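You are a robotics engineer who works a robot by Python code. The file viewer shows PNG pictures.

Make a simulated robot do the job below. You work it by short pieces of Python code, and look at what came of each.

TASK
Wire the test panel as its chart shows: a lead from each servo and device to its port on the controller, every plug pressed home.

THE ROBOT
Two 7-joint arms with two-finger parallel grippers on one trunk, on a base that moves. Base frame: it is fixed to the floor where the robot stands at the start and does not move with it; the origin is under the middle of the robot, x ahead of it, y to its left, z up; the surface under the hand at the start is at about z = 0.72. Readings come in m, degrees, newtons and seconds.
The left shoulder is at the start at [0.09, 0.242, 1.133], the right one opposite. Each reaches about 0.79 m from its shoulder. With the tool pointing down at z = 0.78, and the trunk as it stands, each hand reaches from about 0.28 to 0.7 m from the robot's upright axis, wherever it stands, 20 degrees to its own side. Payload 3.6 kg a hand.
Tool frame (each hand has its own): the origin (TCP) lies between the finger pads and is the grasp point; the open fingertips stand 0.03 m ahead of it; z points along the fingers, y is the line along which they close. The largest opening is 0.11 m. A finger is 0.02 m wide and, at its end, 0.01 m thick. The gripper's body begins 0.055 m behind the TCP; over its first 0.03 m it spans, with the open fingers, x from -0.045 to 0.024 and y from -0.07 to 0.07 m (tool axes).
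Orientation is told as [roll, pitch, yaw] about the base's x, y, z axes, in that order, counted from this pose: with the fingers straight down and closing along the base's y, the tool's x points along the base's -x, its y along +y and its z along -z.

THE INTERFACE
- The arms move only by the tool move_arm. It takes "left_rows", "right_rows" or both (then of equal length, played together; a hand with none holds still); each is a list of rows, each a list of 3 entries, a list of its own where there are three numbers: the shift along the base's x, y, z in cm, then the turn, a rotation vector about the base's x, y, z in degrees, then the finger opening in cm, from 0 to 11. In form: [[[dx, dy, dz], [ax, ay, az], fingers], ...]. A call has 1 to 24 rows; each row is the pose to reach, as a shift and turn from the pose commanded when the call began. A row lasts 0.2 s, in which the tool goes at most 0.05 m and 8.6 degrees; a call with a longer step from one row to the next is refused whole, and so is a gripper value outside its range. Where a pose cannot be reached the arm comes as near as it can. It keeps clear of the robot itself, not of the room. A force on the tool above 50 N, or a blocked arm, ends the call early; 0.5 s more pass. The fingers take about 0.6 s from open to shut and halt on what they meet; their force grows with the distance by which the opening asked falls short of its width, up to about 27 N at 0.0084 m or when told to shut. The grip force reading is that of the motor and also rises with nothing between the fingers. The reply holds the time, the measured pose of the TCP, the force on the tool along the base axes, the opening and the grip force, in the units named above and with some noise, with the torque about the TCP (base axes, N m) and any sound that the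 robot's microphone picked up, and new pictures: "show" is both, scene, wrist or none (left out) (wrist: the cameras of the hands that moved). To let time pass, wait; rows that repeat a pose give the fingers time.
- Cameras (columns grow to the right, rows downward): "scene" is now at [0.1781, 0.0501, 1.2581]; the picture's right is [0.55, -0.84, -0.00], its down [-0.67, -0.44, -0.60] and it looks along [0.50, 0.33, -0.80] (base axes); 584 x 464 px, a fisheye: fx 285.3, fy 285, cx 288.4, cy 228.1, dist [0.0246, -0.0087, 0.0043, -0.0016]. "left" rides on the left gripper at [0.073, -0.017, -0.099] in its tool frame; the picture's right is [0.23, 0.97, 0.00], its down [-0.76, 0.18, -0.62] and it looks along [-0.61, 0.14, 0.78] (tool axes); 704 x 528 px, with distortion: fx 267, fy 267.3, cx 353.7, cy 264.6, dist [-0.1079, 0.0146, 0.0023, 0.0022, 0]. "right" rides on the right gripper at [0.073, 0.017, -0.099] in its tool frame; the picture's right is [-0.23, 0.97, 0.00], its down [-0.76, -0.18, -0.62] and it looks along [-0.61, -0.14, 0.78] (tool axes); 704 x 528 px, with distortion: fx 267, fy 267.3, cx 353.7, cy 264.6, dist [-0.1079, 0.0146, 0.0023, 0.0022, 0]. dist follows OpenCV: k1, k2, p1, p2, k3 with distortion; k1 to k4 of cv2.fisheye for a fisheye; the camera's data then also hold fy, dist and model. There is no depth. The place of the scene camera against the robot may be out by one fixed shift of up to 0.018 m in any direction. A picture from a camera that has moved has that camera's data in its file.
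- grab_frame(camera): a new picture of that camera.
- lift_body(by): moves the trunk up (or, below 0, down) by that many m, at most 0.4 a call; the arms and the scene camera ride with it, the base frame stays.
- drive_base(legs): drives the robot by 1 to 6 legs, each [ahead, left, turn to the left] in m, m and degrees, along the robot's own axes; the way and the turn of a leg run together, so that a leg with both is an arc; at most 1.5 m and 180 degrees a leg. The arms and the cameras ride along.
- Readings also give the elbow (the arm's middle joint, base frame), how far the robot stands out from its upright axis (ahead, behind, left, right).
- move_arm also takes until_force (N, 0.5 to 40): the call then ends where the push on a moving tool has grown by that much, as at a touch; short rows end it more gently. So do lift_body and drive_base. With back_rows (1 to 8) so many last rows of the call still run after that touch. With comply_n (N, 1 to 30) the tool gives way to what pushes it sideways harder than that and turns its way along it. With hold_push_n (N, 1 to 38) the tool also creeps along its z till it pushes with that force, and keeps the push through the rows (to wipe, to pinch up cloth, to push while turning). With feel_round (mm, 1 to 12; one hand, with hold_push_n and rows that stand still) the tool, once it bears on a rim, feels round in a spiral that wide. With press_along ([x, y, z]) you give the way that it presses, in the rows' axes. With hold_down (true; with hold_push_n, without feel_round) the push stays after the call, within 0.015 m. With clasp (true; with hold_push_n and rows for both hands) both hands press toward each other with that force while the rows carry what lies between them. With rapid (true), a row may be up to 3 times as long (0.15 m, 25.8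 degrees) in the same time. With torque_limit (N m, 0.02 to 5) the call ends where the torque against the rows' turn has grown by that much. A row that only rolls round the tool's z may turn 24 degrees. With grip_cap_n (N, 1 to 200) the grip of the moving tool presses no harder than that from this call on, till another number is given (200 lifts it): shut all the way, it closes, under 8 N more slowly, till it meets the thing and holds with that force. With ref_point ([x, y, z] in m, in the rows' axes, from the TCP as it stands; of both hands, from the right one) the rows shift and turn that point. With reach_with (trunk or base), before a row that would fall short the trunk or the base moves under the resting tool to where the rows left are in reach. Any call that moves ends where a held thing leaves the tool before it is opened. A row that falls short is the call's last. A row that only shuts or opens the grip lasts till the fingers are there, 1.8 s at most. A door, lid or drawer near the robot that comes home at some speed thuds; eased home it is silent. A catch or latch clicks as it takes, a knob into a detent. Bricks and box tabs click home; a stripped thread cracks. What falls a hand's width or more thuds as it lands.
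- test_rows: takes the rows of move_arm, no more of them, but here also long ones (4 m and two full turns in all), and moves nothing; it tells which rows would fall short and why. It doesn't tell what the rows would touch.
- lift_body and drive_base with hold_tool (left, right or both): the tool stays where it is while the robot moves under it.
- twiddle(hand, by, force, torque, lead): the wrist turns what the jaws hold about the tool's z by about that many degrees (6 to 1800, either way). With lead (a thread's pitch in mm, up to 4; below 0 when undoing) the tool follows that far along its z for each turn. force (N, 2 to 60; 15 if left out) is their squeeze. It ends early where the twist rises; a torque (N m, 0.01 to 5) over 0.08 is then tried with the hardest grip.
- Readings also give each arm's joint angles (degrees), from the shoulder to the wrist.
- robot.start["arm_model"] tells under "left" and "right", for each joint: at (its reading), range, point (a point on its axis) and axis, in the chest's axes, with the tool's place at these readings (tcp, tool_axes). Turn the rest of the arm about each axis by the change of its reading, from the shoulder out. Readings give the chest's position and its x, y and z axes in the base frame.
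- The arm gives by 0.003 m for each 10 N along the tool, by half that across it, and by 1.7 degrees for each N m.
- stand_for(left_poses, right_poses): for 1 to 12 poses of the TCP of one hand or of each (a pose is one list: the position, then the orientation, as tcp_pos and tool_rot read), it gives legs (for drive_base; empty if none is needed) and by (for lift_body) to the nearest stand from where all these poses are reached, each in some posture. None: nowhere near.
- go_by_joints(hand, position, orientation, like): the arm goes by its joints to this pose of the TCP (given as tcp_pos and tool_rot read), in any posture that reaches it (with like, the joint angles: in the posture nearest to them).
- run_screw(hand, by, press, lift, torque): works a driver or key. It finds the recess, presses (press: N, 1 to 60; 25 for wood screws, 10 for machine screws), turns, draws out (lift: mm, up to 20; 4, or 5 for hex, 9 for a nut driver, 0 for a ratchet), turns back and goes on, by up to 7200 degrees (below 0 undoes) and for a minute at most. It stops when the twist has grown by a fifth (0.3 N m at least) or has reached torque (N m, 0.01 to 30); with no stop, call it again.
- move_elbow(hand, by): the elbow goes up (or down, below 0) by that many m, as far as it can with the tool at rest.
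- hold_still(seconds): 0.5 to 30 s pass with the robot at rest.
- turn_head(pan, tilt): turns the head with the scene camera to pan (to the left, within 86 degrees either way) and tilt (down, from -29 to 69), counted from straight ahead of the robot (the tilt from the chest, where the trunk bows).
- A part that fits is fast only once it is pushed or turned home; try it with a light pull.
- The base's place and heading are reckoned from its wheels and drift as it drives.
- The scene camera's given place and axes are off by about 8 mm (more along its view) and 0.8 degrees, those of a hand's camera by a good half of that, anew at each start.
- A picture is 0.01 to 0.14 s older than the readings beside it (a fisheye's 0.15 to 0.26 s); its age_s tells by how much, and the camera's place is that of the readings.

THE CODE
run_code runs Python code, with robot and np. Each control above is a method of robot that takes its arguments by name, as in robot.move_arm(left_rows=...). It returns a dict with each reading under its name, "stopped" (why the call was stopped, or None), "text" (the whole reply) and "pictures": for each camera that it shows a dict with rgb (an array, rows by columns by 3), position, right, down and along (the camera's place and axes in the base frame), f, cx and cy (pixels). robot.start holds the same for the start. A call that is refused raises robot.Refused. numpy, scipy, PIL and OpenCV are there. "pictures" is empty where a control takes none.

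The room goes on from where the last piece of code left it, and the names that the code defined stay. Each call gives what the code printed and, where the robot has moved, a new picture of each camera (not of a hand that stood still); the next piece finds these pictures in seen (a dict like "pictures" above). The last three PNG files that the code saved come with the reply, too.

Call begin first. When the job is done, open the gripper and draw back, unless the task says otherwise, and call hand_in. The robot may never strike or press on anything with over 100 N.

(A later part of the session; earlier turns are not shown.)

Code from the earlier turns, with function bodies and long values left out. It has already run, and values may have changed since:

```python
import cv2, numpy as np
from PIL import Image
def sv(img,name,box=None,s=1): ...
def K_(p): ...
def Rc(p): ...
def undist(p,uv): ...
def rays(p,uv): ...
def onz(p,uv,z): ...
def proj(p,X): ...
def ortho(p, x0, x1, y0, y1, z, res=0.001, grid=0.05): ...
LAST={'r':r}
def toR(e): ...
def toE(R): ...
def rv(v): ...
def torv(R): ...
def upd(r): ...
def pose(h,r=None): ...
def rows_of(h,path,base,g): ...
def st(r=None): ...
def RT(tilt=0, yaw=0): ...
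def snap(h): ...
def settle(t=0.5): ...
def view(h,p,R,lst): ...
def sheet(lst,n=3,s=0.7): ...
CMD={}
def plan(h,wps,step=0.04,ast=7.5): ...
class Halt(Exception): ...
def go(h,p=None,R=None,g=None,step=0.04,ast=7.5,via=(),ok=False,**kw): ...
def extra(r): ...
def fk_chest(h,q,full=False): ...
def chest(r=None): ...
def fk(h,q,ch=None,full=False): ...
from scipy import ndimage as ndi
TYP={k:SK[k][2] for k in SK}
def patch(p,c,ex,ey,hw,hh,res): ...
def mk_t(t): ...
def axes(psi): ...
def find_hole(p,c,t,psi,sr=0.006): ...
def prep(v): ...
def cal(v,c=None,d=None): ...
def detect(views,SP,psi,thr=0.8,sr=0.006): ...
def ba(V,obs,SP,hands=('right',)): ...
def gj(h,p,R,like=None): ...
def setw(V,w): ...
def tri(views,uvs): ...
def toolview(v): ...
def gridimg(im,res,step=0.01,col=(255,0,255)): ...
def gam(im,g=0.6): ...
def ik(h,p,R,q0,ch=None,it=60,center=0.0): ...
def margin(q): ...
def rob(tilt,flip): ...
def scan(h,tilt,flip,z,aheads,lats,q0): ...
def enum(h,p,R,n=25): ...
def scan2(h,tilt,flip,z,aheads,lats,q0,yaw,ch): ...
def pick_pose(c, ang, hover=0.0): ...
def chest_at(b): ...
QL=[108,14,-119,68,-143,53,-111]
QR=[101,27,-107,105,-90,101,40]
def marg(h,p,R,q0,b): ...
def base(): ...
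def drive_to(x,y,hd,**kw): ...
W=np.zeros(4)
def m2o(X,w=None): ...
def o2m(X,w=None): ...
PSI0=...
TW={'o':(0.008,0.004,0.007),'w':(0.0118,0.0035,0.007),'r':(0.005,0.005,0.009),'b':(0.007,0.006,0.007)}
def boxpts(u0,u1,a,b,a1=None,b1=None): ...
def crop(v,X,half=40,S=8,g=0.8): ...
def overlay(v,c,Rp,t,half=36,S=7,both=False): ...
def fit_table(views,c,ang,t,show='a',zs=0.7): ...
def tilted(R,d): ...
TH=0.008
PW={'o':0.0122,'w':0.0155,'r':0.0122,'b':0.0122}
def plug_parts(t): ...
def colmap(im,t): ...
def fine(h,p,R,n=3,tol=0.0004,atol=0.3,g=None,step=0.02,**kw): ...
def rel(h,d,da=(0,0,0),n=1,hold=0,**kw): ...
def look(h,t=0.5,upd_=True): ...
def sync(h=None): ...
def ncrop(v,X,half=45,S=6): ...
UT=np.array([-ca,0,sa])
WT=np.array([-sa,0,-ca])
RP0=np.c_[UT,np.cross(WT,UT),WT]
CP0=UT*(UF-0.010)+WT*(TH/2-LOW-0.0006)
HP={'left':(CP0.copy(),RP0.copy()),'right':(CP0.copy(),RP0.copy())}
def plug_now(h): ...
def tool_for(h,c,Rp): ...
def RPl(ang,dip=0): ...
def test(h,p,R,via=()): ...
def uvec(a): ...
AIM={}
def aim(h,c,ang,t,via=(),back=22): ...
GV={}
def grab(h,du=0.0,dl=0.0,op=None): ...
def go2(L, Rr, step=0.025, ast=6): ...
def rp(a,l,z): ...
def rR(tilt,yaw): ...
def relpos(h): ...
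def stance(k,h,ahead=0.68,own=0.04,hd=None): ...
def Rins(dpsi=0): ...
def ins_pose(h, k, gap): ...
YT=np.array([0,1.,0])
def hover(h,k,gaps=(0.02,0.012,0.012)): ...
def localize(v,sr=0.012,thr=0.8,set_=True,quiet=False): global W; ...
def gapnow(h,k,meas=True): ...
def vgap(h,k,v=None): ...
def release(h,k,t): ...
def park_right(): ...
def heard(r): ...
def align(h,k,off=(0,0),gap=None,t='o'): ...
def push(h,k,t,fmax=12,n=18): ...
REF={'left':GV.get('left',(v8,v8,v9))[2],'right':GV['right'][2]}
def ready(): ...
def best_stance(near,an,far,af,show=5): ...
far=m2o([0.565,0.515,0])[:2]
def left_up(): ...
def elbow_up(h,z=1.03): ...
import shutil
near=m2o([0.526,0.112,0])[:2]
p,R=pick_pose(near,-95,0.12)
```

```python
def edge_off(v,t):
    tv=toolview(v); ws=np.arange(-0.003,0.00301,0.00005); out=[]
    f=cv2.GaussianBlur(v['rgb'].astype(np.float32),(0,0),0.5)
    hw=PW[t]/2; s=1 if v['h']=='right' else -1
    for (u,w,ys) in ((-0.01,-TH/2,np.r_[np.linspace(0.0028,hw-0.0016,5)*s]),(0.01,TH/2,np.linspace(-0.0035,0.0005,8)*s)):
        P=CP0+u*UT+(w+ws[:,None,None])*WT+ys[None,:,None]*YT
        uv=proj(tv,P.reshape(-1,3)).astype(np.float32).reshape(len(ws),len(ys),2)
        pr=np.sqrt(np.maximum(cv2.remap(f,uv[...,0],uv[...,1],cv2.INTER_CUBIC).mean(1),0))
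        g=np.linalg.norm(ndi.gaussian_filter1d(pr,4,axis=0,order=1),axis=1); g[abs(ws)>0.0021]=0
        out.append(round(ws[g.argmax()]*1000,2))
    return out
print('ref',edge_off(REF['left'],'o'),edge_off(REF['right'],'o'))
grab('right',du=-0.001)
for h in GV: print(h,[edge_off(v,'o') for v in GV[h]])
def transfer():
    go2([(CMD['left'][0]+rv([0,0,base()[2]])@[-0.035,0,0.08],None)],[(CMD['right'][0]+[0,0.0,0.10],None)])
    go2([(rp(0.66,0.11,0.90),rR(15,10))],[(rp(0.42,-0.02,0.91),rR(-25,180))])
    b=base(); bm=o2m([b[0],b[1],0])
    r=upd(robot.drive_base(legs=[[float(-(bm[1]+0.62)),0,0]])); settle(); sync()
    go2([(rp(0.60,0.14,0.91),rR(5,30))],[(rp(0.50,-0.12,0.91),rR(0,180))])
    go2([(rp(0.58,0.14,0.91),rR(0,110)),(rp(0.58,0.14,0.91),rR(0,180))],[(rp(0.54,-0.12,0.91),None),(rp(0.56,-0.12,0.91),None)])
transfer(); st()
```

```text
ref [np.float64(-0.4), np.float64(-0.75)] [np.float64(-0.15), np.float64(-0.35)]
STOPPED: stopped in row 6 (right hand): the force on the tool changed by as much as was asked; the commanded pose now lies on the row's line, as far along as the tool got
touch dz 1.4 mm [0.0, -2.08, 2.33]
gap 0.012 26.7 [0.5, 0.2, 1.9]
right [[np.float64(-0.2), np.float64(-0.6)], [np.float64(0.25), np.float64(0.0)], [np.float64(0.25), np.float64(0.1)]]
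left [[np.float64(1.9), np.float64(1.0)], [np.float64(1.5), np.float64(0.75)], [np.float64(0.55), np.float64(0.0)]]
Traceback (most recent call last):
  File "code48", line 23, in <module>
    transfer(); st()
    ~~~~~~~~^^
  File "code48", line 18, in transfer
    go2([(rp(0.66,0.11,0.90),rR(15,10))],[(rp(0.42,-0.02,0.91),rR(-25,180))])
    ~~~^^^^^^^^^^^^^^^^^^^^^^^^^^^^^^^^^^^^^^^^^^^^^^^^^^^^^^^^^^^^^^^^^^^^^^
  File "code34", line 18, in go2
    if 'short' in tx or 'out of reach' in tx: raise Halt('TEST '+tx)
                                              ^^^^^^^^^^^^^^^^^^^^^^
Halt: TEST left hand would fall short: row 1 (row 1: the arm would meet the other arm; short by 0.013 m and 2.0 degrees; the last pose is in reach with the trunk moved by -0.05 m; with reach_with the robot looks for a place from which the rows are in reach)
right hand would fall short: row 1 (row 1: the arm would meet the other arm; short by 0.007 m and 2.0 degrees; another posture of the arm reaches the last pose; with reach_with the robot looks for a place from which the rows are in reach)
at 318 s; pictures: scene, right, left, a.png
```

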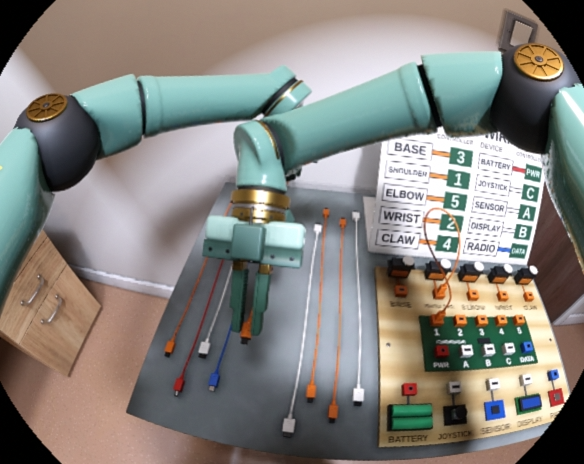

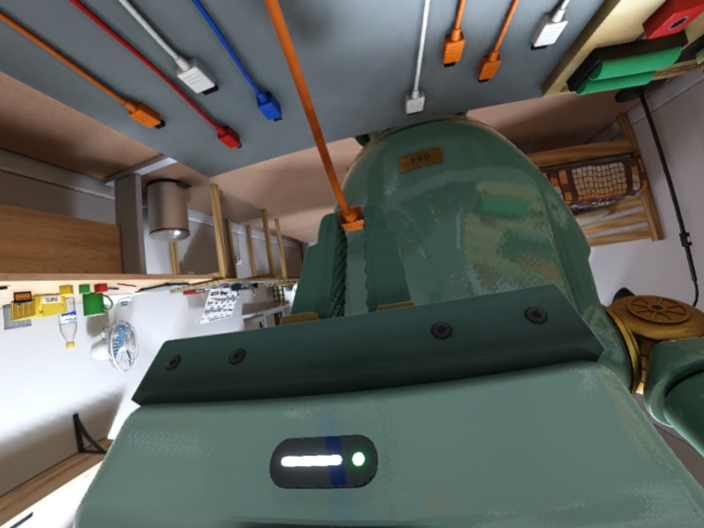

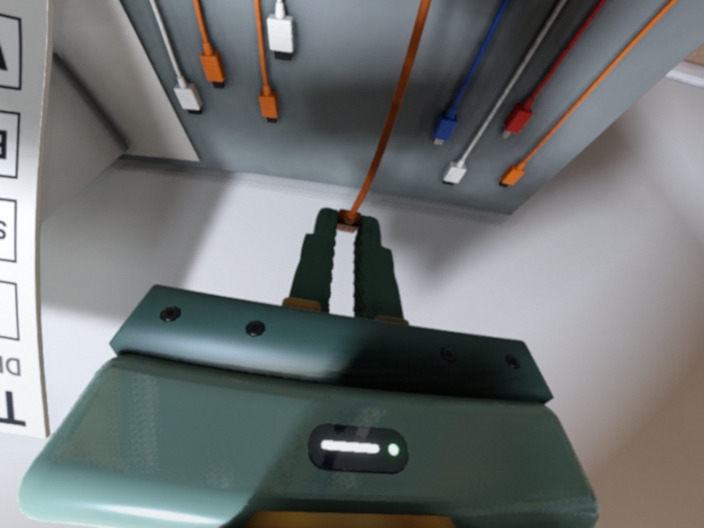

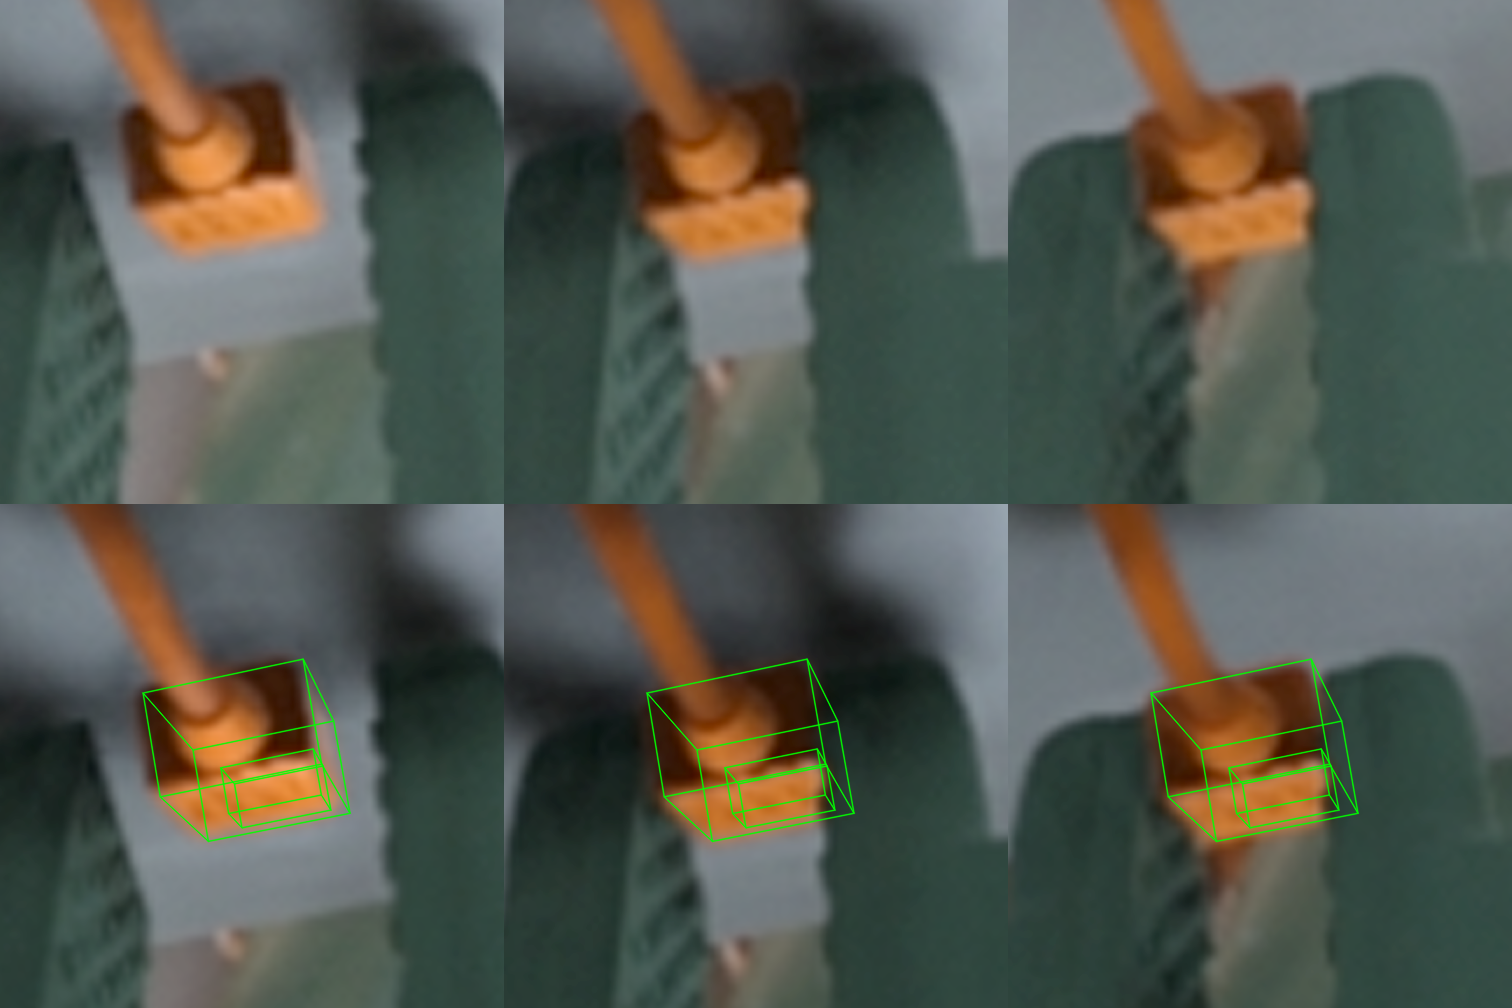

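```python
YOFF={'left':-0.0004,'right':-0.0006}
def set_hp(h,t,w=None):
    e=edge_off(GV[h][2],t); w=np.mean(e)+0.05 if w is None else w; print('hp',h,e,w)
    HP[h]=(CP0+YOFF[h]*YT+w/1000*WT,RP0.copy())
def transfer(first=True):
    if first:
        go2([(CMD['left'][0]+rv([0,0,base()[2]])@[-0.012,0.01,0.07],None)],[(CMD['right'][0]+[0,0.0,0.09],rR(-35,180))])
    al=relpos('left'); ar=relpos('right')
    go2([(rp(al[0]-0.02,al[1]+0.04,al[2]+0.01),None)],[(rp(ar[0]+0.01,ar[1]-0.04,ar[2]+0.03),rR(-15,180))])
    go2([(rp(0.66,0.12,0.90),rR(15,10))],[(rp(0.42,-0.01,0.91),rR(-10,180))])
    b=base(); bm=o2m([b[0],b[1],0])
    r=upd(robot.drive_base(legs=[[float(-(bm[1]+0.62)),0,0]])); settle(); sync()
    go2([(rp(0.60,0.14,0.91),rR(5,30))],[(rp(0.50,-0.12,0.91),rR(0,180))])
    go2([(rp(0.58,0.14,0.91),rR(0,110)),(rp(0.58,0.14,0.91),rR(0,180))],[(rp(0.54,-0.12,0.91),None),(rp(0.56,-0.12,0.91),None)])
set_hp('left','o'); set_hp('right','o')
go('right',CMD['right'][0]+[0,0,0.005],rR(-35,180))
transfer(False); st()
```

```text
hp left [np.float64(0.55), np.float64(0.0)] 0.325
hp right [np.float64(0.25), np.float64(0.1)] 0.22499999999999998
Traceback (most recent call last):
  File "code49", line 17, in <module>
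    go('right',CMD['right'][0]+[0,0,0.005],rR(-35,180))
    ~~^^^^^^^^^^^^^^^^^^^^^^^^^^^^^^^^^^^^^^^^^^^^^^^^^
  File "code9", line 18, in go
    raise Halt(msg)
Halt: SHORT right [-5.3149  2.3109 -5.9571] 15.5 right hand out of reach, approached as far as the arm can: row 1 (row 1: the arm would meet the other arm; short by 0.002 m and 5.0 degrees) | right joints allow a turn about the tool's z of: [160.0, 0.0]
at 319 s; pictures: scene
```

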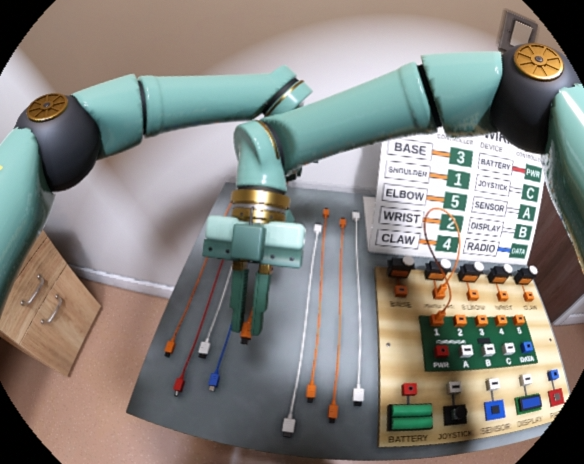

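```python
def pdist(): return np.linalg.norm(plug_now('left')[0]-plug_now('right')[0])
st(); print(pdist(),relpos('left'),relpos('right'))
al=relpos('left'); ar=relpos('right')
go2([(rp(al[0]+0.005,al[1]+0.0,al[2]),None)],[(rp(ar[0]-0.018,ar[1],ar[2]-0.005),None)]); print(pdist())
go2([(rp(al[0]+0.0,al[1]+0.05,al[2]),None)],[(rp(ar[0]-0.012,ar[1]-0.05,ar[2]),None)]); print(pdist())
transfer(False); st()
```

```text
left [0.5641, 0.4572, 0.866] [0.1, -28.1, 79.6] F [0.1, 0.7, 0.6] gap 0.012 27.2 q [121.6, 0.3, -112.0, 57.3, -106.6, 68.4, -152.1] el [0.3518, 0.16, 1.0739]
right [0.5233, 0.1395, 0.8673] [0.5, -47.8, -96.2] F [-0.1, 0.1, 0.2] gap 0.012 26.3 q [132.5, -2.5, -127.1, 82.2, -38.5, 95.0, 30.0] el [0.7711, 0.1694, 1.13]
t 319.2 base [0.5875, -0.2674, 92.8] chest [0.5818, -0.1521, 1.026]
0.3527204395046821 [ 0.727  -0.0098  0.8685] [0.4096 0.0442 0.8673]
0.3753789639965213
0.36168786534477837
left [0.432, -0.0552, 0.9105] [0.2, 0.1, -86.4] F [1.0, -0.1, 0.1] gap 0.0121 27.1 q [131.5, 29.7, -108.2, 92.0, -101.2, 100.1, 27.4] el [0.2137, -0.248, 1.1254]
right [0.6923, -0.0618, 0.9099] [-0.1, -0.2, -86.5] F [0.1, 0.1, 0.3] gap 0.012 27.0 q [144.4, 21.8, -125.3, 95.4, -80.7, 83.0, 33.0] el [0.9195, -0.22, 1.1845]
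t 336.0 base [0.6063, -0.6263, 93.4] chest [0.6013, -0.5074, 1.0285]
at 336 s; pictures: scene, right, left
```

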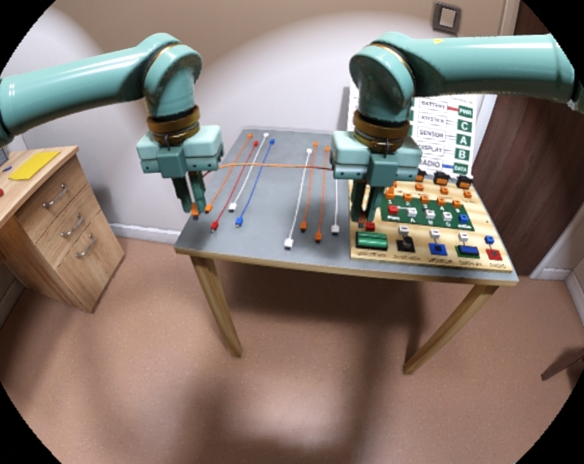

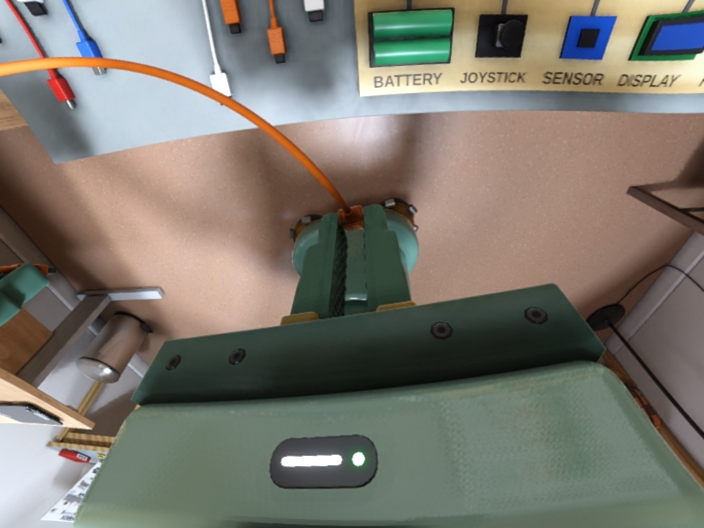

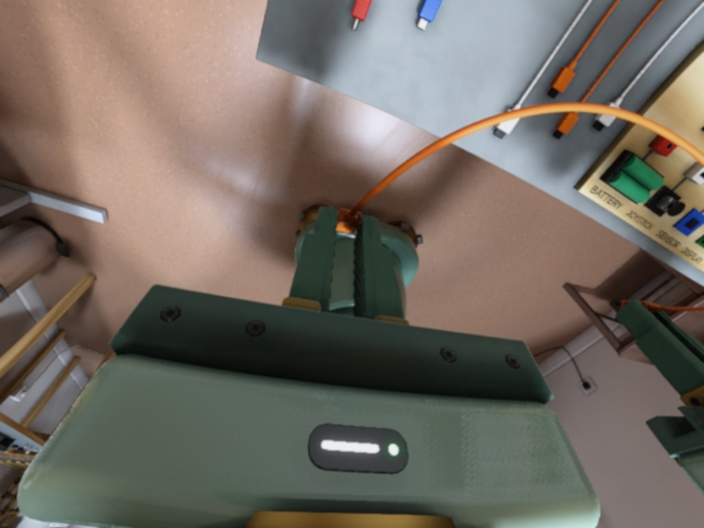

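```python
def first(h,k,wait=(0.54,0.17,0.89,15),lane=-0.62,app=0.10):
    o='left' if h=='right' else 'right'; s=1 if o=='left' else -1
    x,y,hd=stance(k,h,0.69,0.04)
    d=uvec(hd); b=base()
    back=max(0,(y-m2o([x,lane,0])[1])/d[1])
    wp={h:(rp(0.58,-s*0.06,0.90),rR(25,180)),o:(rp(wait[0],s*(wait[1]+0.02),wait[2]),rR(wait[3],180))}
    go2([wp['left']],[wp['right']])
    drive_to(x-d[0]*back,y-d[1]*back,hd); drive_to(x,y,hd)
    localize(look(h))
    p,R=ins_pose(h,k,0.03)
    wp={h:(p-app*0.7*d+[0,0,app*0.7],R),o:(rp(wait[0],s*wait[1],wait[2]),rR(wait[3],180))}
    go2([wp['left']],[wp['right']]); localize(look(h),0.006)
    p,R=ins_pose(h,k,0.03); go(h,p,R,step=0.015); v=look(h); localize(v,0.005)
    print(pdist(),LAST['r'][h+'_joint angles'],LAST['r'][h+'_mean force'])
    sv(overlay(toolview(v),*HP[h],TYP[k],both=True),'a')
first('right','WRIST')
```

```text
drive [0.8949, -0.6189, 84.4] 
drive [0.9005, -0.4491, 84.9] 
loc [-4.6  2.6 -0.1  0.5] [0.2  0.02] n 13 err [0.  0.6 0.  0.1 0.1 0.1 0.2 0.1 0.1 0.1 0.1 0.1 0.3]
loc [-4.5  2.1 -0.3  0.5] [ 0.08 -0.19] n 8 err [0.  0.1 0.1 0.1 0.1 0.1 0.1 0.1]
loc [-4.6  2.1  0.4  0.6] [-0.01 -0.07] n 3 err [0.1 0.1 0. ]
0.2635028921972256 [128.7, 5.9, -132.4, 92.4, -136.8, 58.7, 90.9] [-0.02, -0.32, 0.41]
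at 349 s; pictures: scene, right, left, a.png
```

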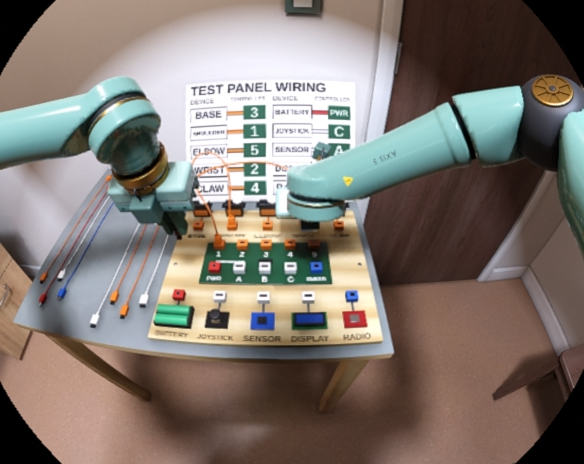

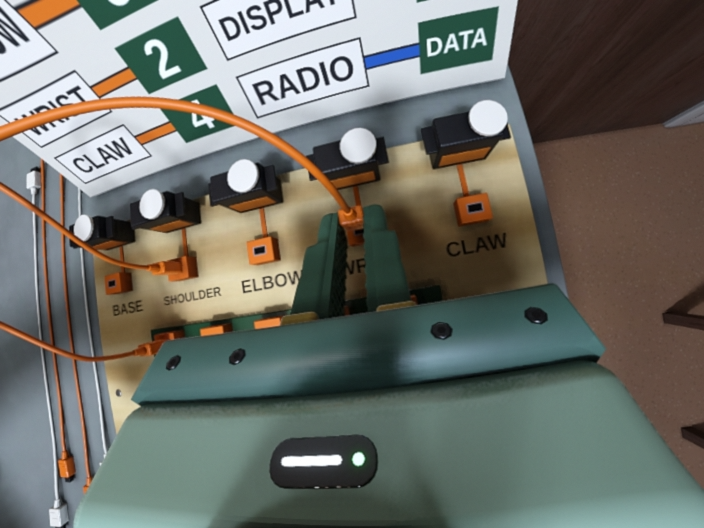

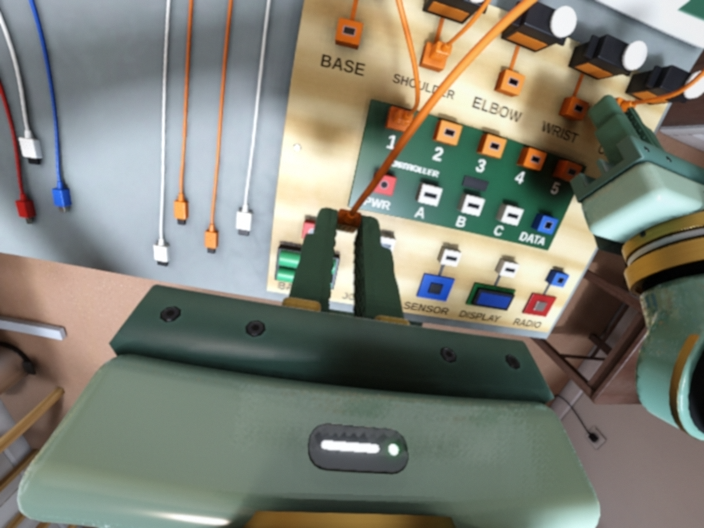

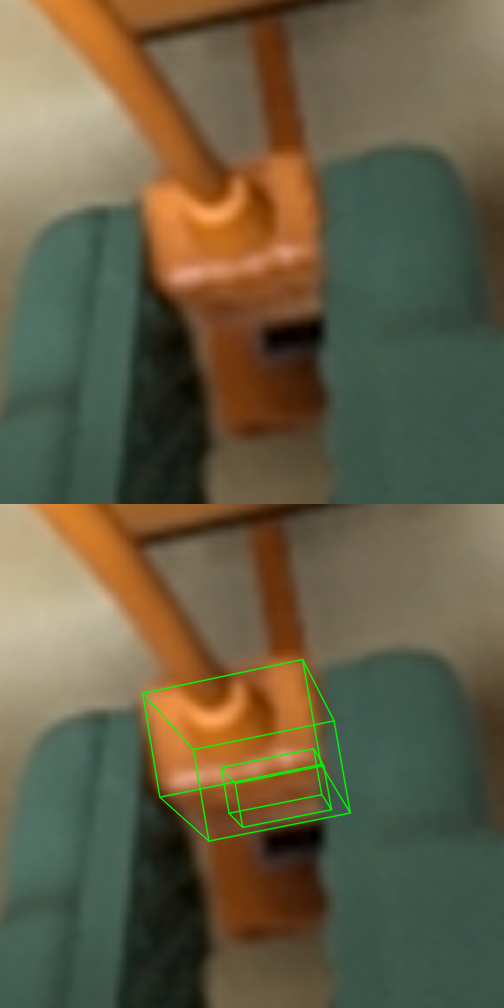

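```python
ex,ey=axes(PSI0+W[3])
go('right',CMD['right'][0]+0.03*ex+[0,0,0.01]); v=look('right'); vl=look('left')
print(edge_off(v,'o'),edge_off(GV['right'][2],'o'),edge_off(vl,'o'))
sv(np.hstack([overlay(toolview(x),CP0,RP0,'o',half=28,S=9,both=True) for x in (GV['right'][2],v,vl)]),'a')
```

```text
[np.float64(-0.25), np.float64(-0.2)] [np.float64(0.25), np.float64(0.1)] [np.float64(0.4), np.float64(-0.1)]
at 351 s; pictures: scene, right, a.png
```

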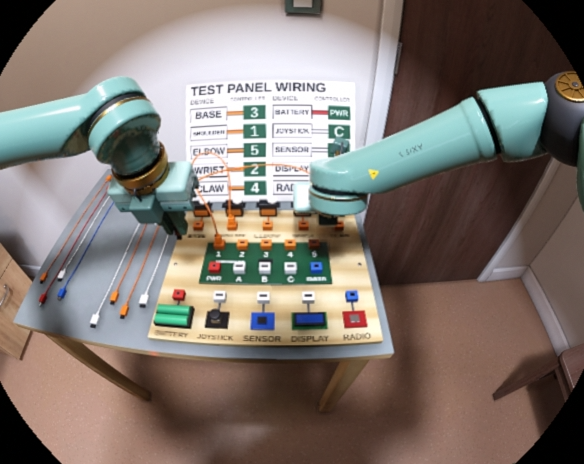

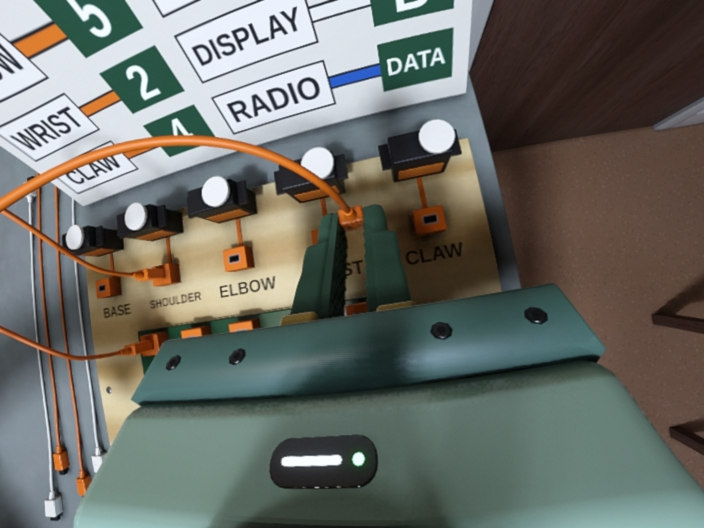

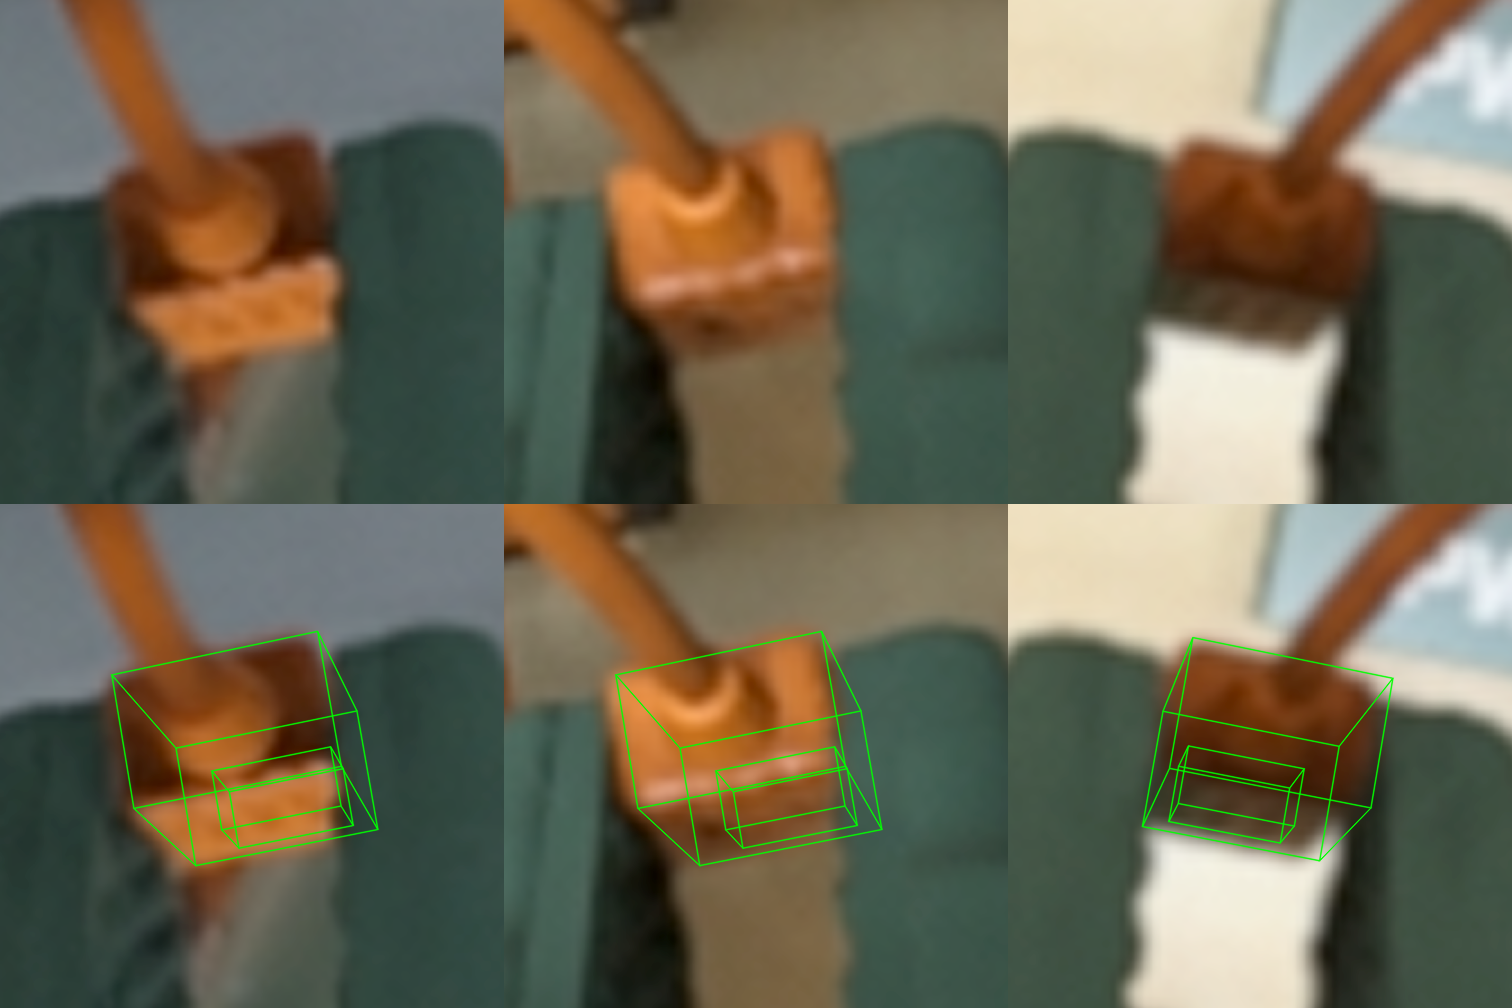

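```python
set_hp('right','o',0.05)
def park(h):
    z=CMD[h][1][:,2]; s=1 if h=='left' else -1
    d=uvec(base()[2])
    r=go(h,CMD[h][0]-0.07*z-0.03*d,step=0.015,until_force=4,ok=True)
    if r['stopped']: raise Halt('snag?')
    go(h,rp(0.47,s*0.27,0.97),rR(5,180),via=[(rp(0.50,relpos(h)[1]+s*0.03,0.95),rR(20,180))])
def second(h,k,app=0.10):
    x,y,hd=stance(k,h,0.69,0.04); d=uvec(hd)
    drive_to(x,y,hd)
    localize(look(h))
    p,R=ins_pose(h,k,0.03)
    go(h,p-app*0.7*d+[0,0,app*0.7],R,step=0.02); localize(look(h),0.006)
    p,R=ins_pose(h,k,0.03); go(h,p,R,step=0.015); v=look(h); localize(v,0.005)
    print(LAST['r'][h+'_joint angles'],LAST['r'][h+'_mean force'])
    sv(overlay(toolview(v),*HP[h],TYP[k],both=True),'a')
align('right','WRIST'); ok=push('right','WRIST','o')
if ok:
    release('right','WRIST','o'); park('right'); print(stance('2','left',0.69,0.04),base())
```

```text
hp right [np.float64(0.25), np.float64(0.1)] 0.05
loc [-3.4  1.1 -0.2  0.5] [ 0.02 -0.05] n 3 err [0.1 0.1 0. ]
vgap [ 0.3 -0.   9.6] 3
STOPPED: stopped in row 2 (right hand): the force on the tool changed by as much as was asked; the commanded pose now lies on the row's line, as far along as the tool got
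touch [-0.47 -1.58 -0.1 ] [0.2 0.1 9. ] []
  0 [-0.26 -1.91  0.91] [0.1 0.1 8.7] []
  1 [0.11 0.37 1.52] [ 0.1 -0.   7.3] []
  2 [0.07 1.81 1.94] [ 0.  -0.1  7. ] []
  3 [0.69 1.8  3.26] [-0.1 -0.1  6.3] []
  4 [0.46 1.52 4.23] [-0.1 -0.1  6.1] []
  5 [ 0.44 -0.84  5.3 ] [-0.3 -0.   4.8] []
  6 [ 0.82 -0.88  6.25] [-0.3 -0.1  4.4] []
  7 [ 0.52 -2.47  4.93] [-0.3 -0.   2. ] ['heard: snap']
  8 [-0.66 -0.53  5.08] [-0.1 -0.1  1. ] []
  9 [-1.02 -0.36  6.98] [-0.1 -0.2  0.6] []
  10 [-0.34 -1.16 10.67] [-0.1 -0.2  0.5] []
  11 [-0.39 -1.11 12.8 ] [-0.1 -0.3  0.5] []
ok True ['heard: snap']
unloaded [0.51, -0.25, 3.04]
open 0.0219 [0.03, 0.05, 0.59] 0.0]
0.0]
(np.float64(0.8526711355942688), np.float64(-0.5095037299085886), np.float64(84.96067423850263)) [ 0.9005 -0.4492 84.9   ]
at 381 s; pictures: scene, right, a.png
```

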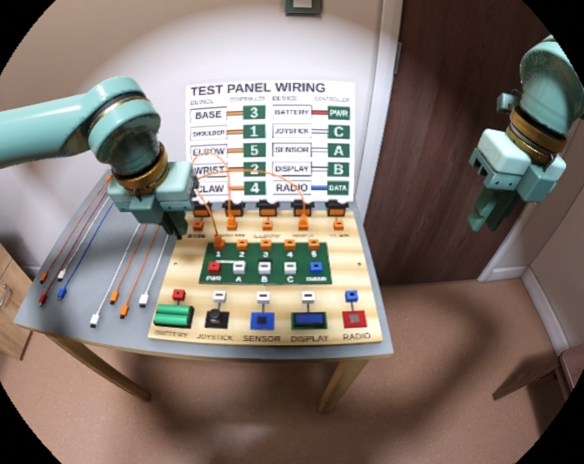

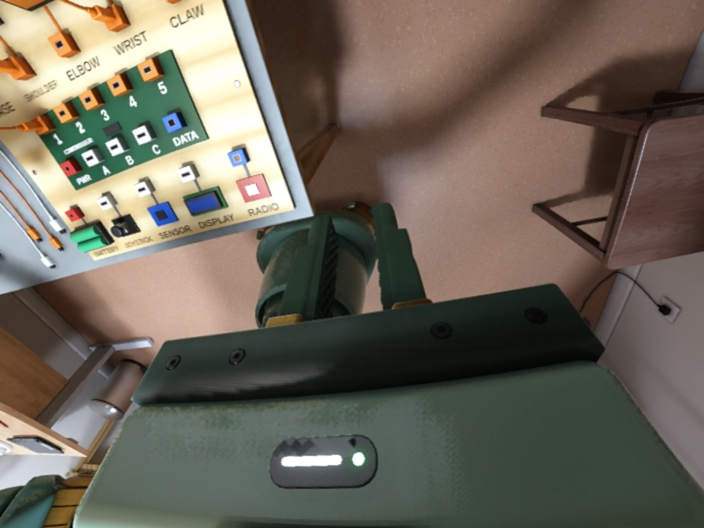

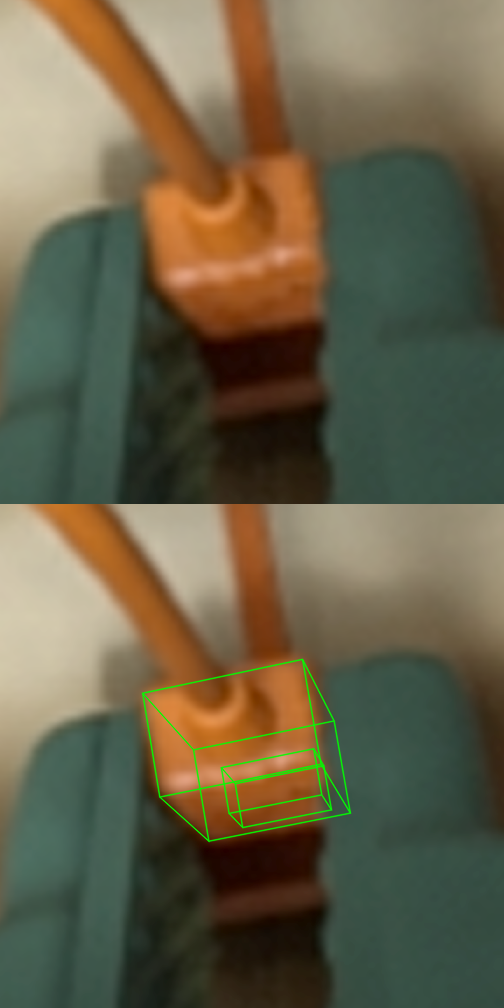

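```python
def second(h,k,app=0.10,pre=None):
    s=1 if h=='left' else -1
    x,y,hd=stance(k,h,0.69,0.04); d=uvec(hd)
    pre=pre or (0.58,0.04,0.88,25)
    go(h,rp(pre[0],s*pre[1],pre[2]),rR(pre[3],180),step=0.02)
    drive_to(x,y,hd)
    localize(look(h))
    p,R=ins_pose(h,k,0.03)
    go(h,p-app*0.7*d+[0,0,app*0.7],R,step=0.02); localize(look(h),0.006)
    p,R=ins_pose(h,k,0.03); go(h,p,R,step=0.015); v=look(h); localize(v,0.005)
    print(LAST['r'][h+'_joint angles'],LAST['r'][h+'_mean force'])
    sv(overlay(toolview(v),*HP[h],TYP[k],both=True),'a')
second('left','2'); align('left','2'); ok=push('left','2','o')
```

```text
drive [0.8521, -0.5141, 85.0] 
loc [-6.3  3.6  0.5  0.6] [0.04 0.06] n 15 err [0.  0.  0.  0.1 0.1 0.1 0.1 0.2 0.1 0.3 0.  0.  0.1 0.  0. ]
loc [-5.8  3.1  1.3  0.5] [-0.12  0.07] n 13 err [0.1 1.  0.1 0.1 0.  0.1 0.1 0.  0.  0.  0.  0.  0. ]
loc [-6.3  2.4  0.8  0.5] [0.03 0.12] n 6 err [0.  0.1 0.1 0.2 0.2 0. ]
[116.0, 14.3, -113.3, 91.3, -149.9, 75.4, 72.6] [0.07, 0.16, -0.16]
loc [-6.8  3.5  0.5  0.9] [-0.02  0.11] n 6 err [0.  0.1 0.  0.2 0.1 0. ]
vgap [-1.2 -0.2 10.9] 6
vgap [ 0.1 -0.2 10.4] 6
STOPPED: stopped in row 5 (left hand): the force on the tool changed by as much as was asked; the commanded pose now lies on the row's line, as far along as the tool got
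touch [ 0.4  -1.05  1.22] [-0.1 -0.1  8.6] []
  0 [ 0.15 -1.63  1.71] [-0.2 -0.2  8.7] []
  1 [ 1.28 -1.59  3.77] [-0.3 -0.3  8.7] []
  2 [0.65 0.41 5.39] [-0.2 -0.5  8.5] []
  3 [-0.3  -1.38  5.1 ] [-0.  -0.4  6.9] []
  4 [0.08 0.63 6.17] [ 0.  -0.6  6.1] []
  5 [-0.01  0.84  5.01] [ 0.  -0.5  4.6] []
  6 [-0.07  0.58  5.06] [ 0.  -0.6  3.1] ['heard: snap']
  7 [-0.59 -1.6   6.63] [ 0.  -0.5  2.5] []
  8 [-0.99 -1.83  7.69] [ 0.  -0.6  2.5] []
  9 [-0.8  -0.43 10.81] [ 0.  -0.7  2.5] []
  10 [-1.52 -0.55 14.45] [ 0.  -0.8  2.4] []
ok False ['heard: snap']
at 407 s; pictures: scene, right, left, a.png
```

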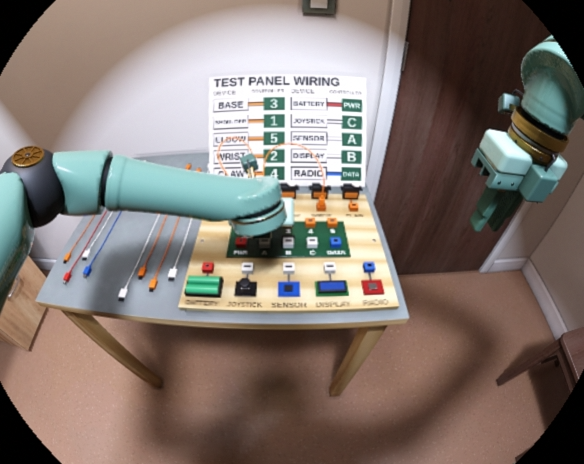

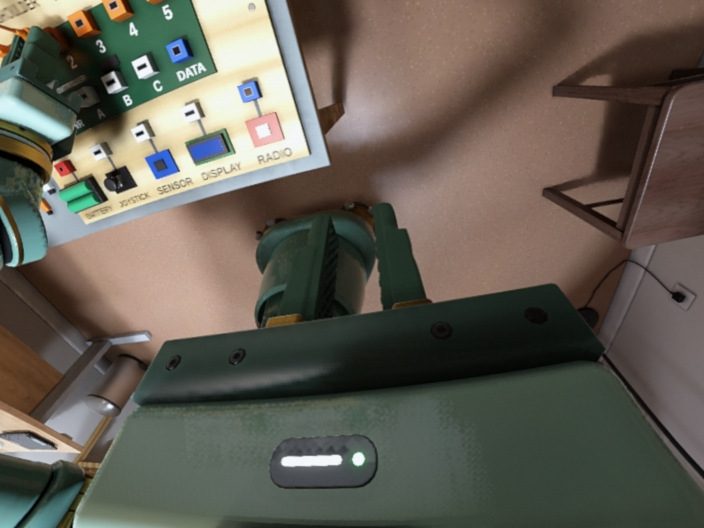

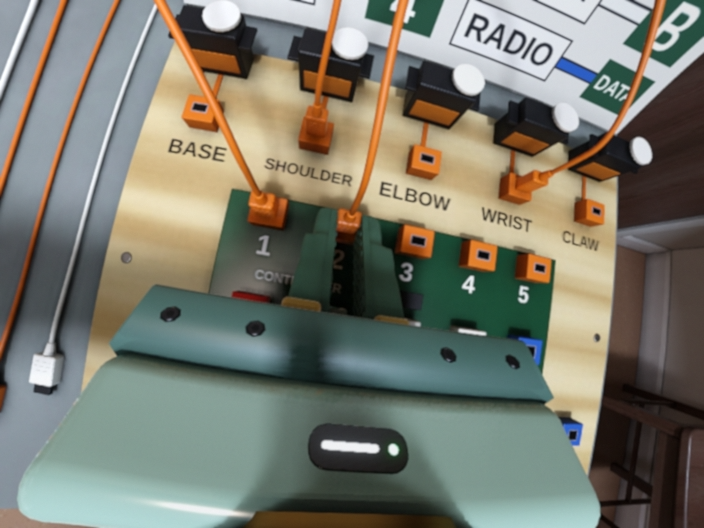

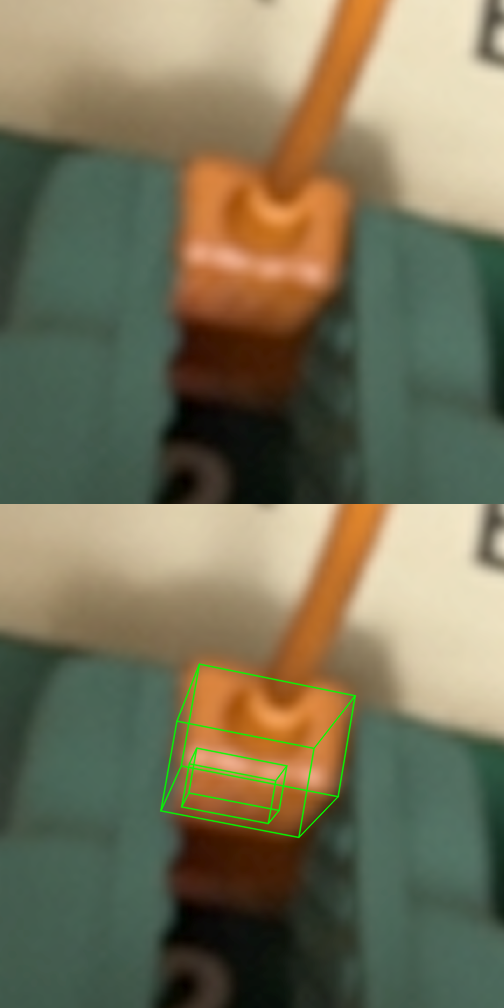

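```python
def push(h,k,t,fmax=11.5,n=20):
    r=rel(h,[0,0,-0.008],n=10,until_force=4); snd=heard(r)
    r=settle(); F=np.array(r[h+'_mean force']); sync(h); g=vgap(h,k)[0]; print('touch',F,g,snd)
    ok=False; g0=None; log=[]
    for i in range(n):
        d=np.r_[np.clip(F[:2]*0.00008,-0.0004,0.0004),-0.0012]
        r=rel(h,d,hold=3); F=np.array(r[h+'_mean force']); g=vgap(h,k)[0]; s=heard(r); snd+=s; log.append('%.1fN@%.1f%s'%(F[2],g[2],'*' if s else ''))
        if g0 is None and F[2]>3: g0=g[2]
        if F[2]>fmax and snd: ok=True; break
        if F[2]>fmax+3 or (F[2]>9 and g0-g[2]<1 and not snd) or np.linalg.norm(F[:2])>7: break
    v=snap(h); sv(overlay(toolview(v),*HP[h],t,both=True),'a')
    print(' '.join(log)); print('ok',ok,snd,F,g)
    return ok
def align(h,k,off=(0,0)):
    t=TYP[k]; gap=TW[t][2]+0.004
    for g in (0.024,gap+0.002):
        p,R=ins_pose(h,k,g); go(h,p,R,step=0.01); v=look(h); localize(v,sr=0.005,quiet=g>0.02)
    p,R=ins_pose(h,k,gap); go(h,p,R,step=0.01); settle()
    for i in range(4):
        d,n=vgap(h,k); e=d[:2]-off; print('vgap',d,n)
        if np.linalg.norm(e)<0.4 or i==3: break
        rel(h,rv([0,0,PSI0+W[3]])@np.r_[-0.8*e/1000,0]); settle()
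release('left','2','o'); park('left'); s=snap('scene'); sv(s,'b',(150,60,430,340),4)
ready()
```

```text
unloaded [0.51, 1.14, 2.2]
open 0.0219 [0.23, 0.25, 0.45] .0]
.0]
at 425 s; pictures: scene, right, left, b.png
```

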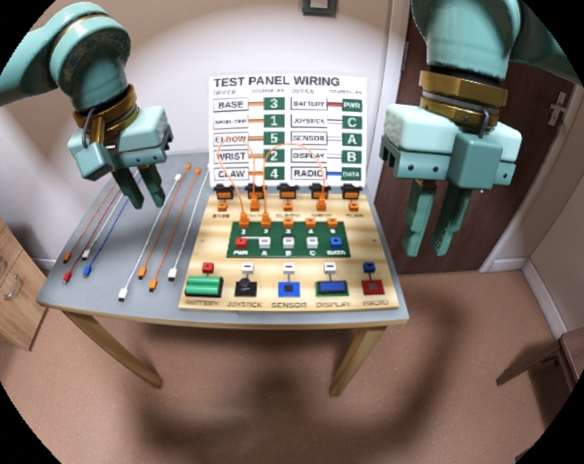

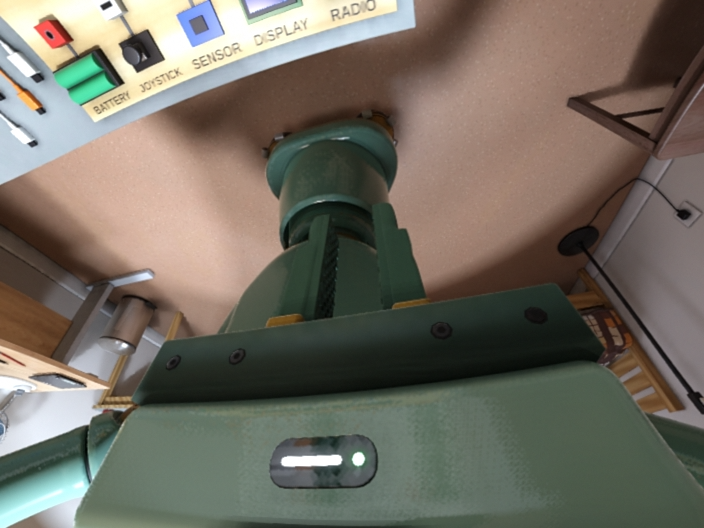

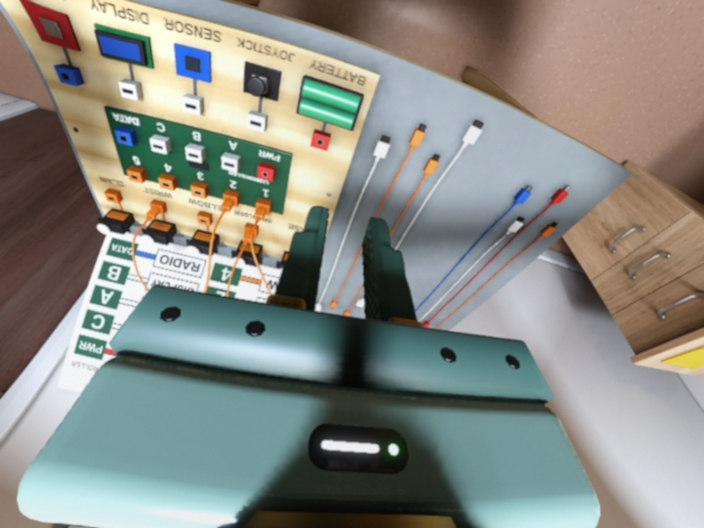

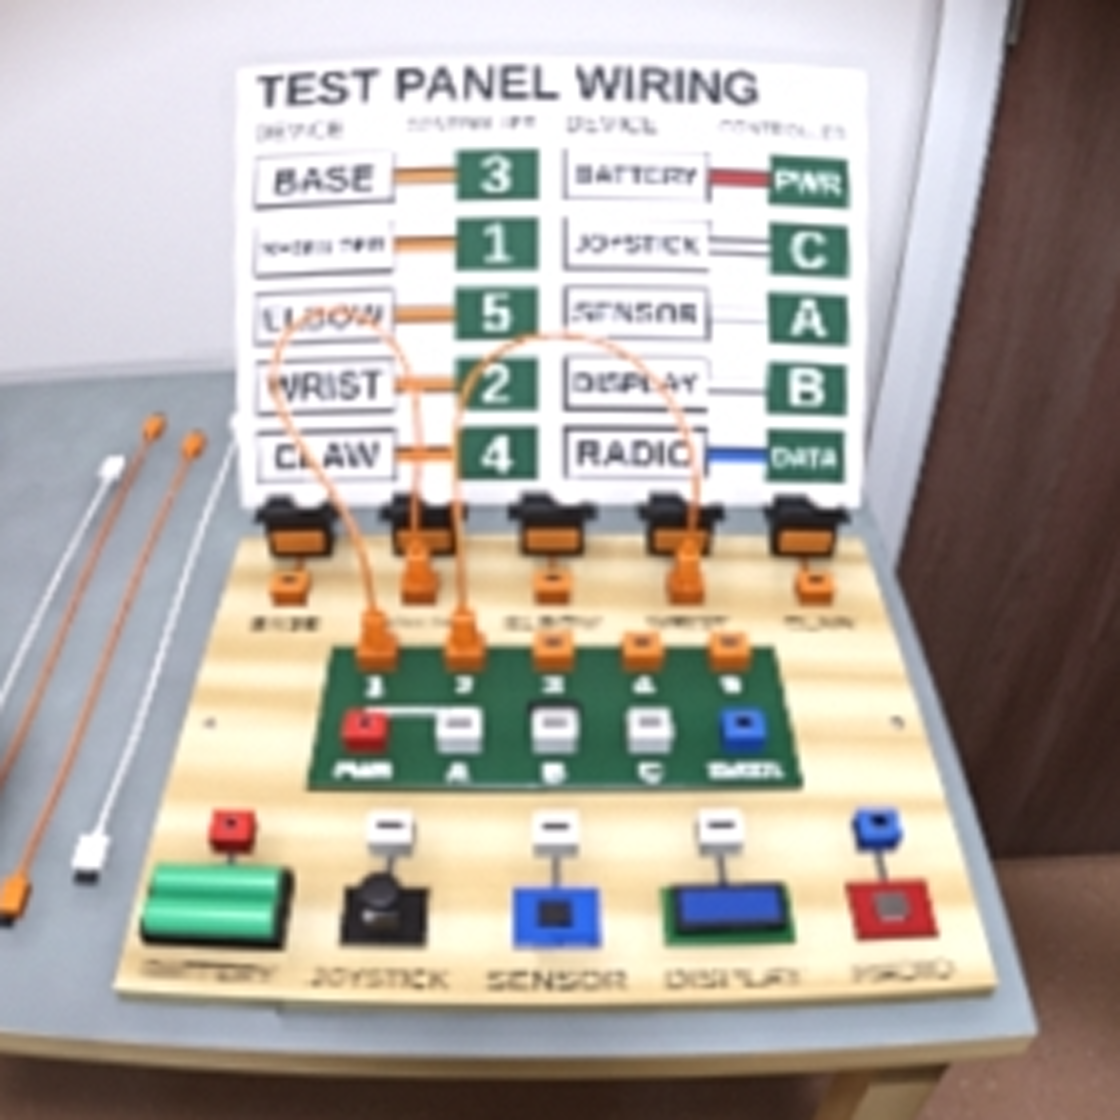

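```python
def to_lead(b,far,af,t):
    b=np.r_[m2o([b[0],b[1],0])[:2],b[2]+W[3]]; b0=base()
    drive_to(b[0],b0[1],b[2]); drive_to(*b)
    localize(look('right'))
    f=m2o([far[0],far[1],0])[:2]
    return aim('left',f,af+W[3],t,via=[(rp(0.64,0.10,0.90),None)],back=18)
to_lead((0.675,-0.305,93),(0.646,0.473),83,'o'); st()
```

```text
drive [0.6757, -0.5116, 93.2] 
drive [0.6756, -0.3024, 93.8] 
loc [-6.2  1.   0.8  0.6] [0.01 0.16] n 12 err [0.1 0.  0.1 0.1 0.  0.  0.1 0.  0.1 0.  0.  0.1]
plug [0.6408 0.4753 0.7241] ang 84.2 score 0.898
plug [0.6401 0.4764 0.7242] ang 84.8 score 0.835
[108.1, -0.5, -118.0, 58.9, -141.3, 49.3, -112.7]
left [0.6373, 0.4527, 0.772] [-0.3, -48.0, 84.7] F [-0.1, -0.1, -1.2] gap 0.045 0.1 q [108.1, -0.5, -118.0, 58.9, -141.3, 49.3, -112.7] el [0.4305, 0.128, 1.0054]
right [0.7834, 0.123, 0.9988] [0.2, -10.1, -86.0] F [0.0, 0.4, 0.0] gap 0.0219 0.1 q [145.9, 37.2, -102.2, 115.6, -84.9, 110.5, 38.7] el [1.0569, 0.0735, 1.1817]
t 438.5 base [0.6756, -0.3026, 93.8] chest [0.6663, -0.1867, 1.0317]
at 438 s; pictures: scene, right, left, a.png
```

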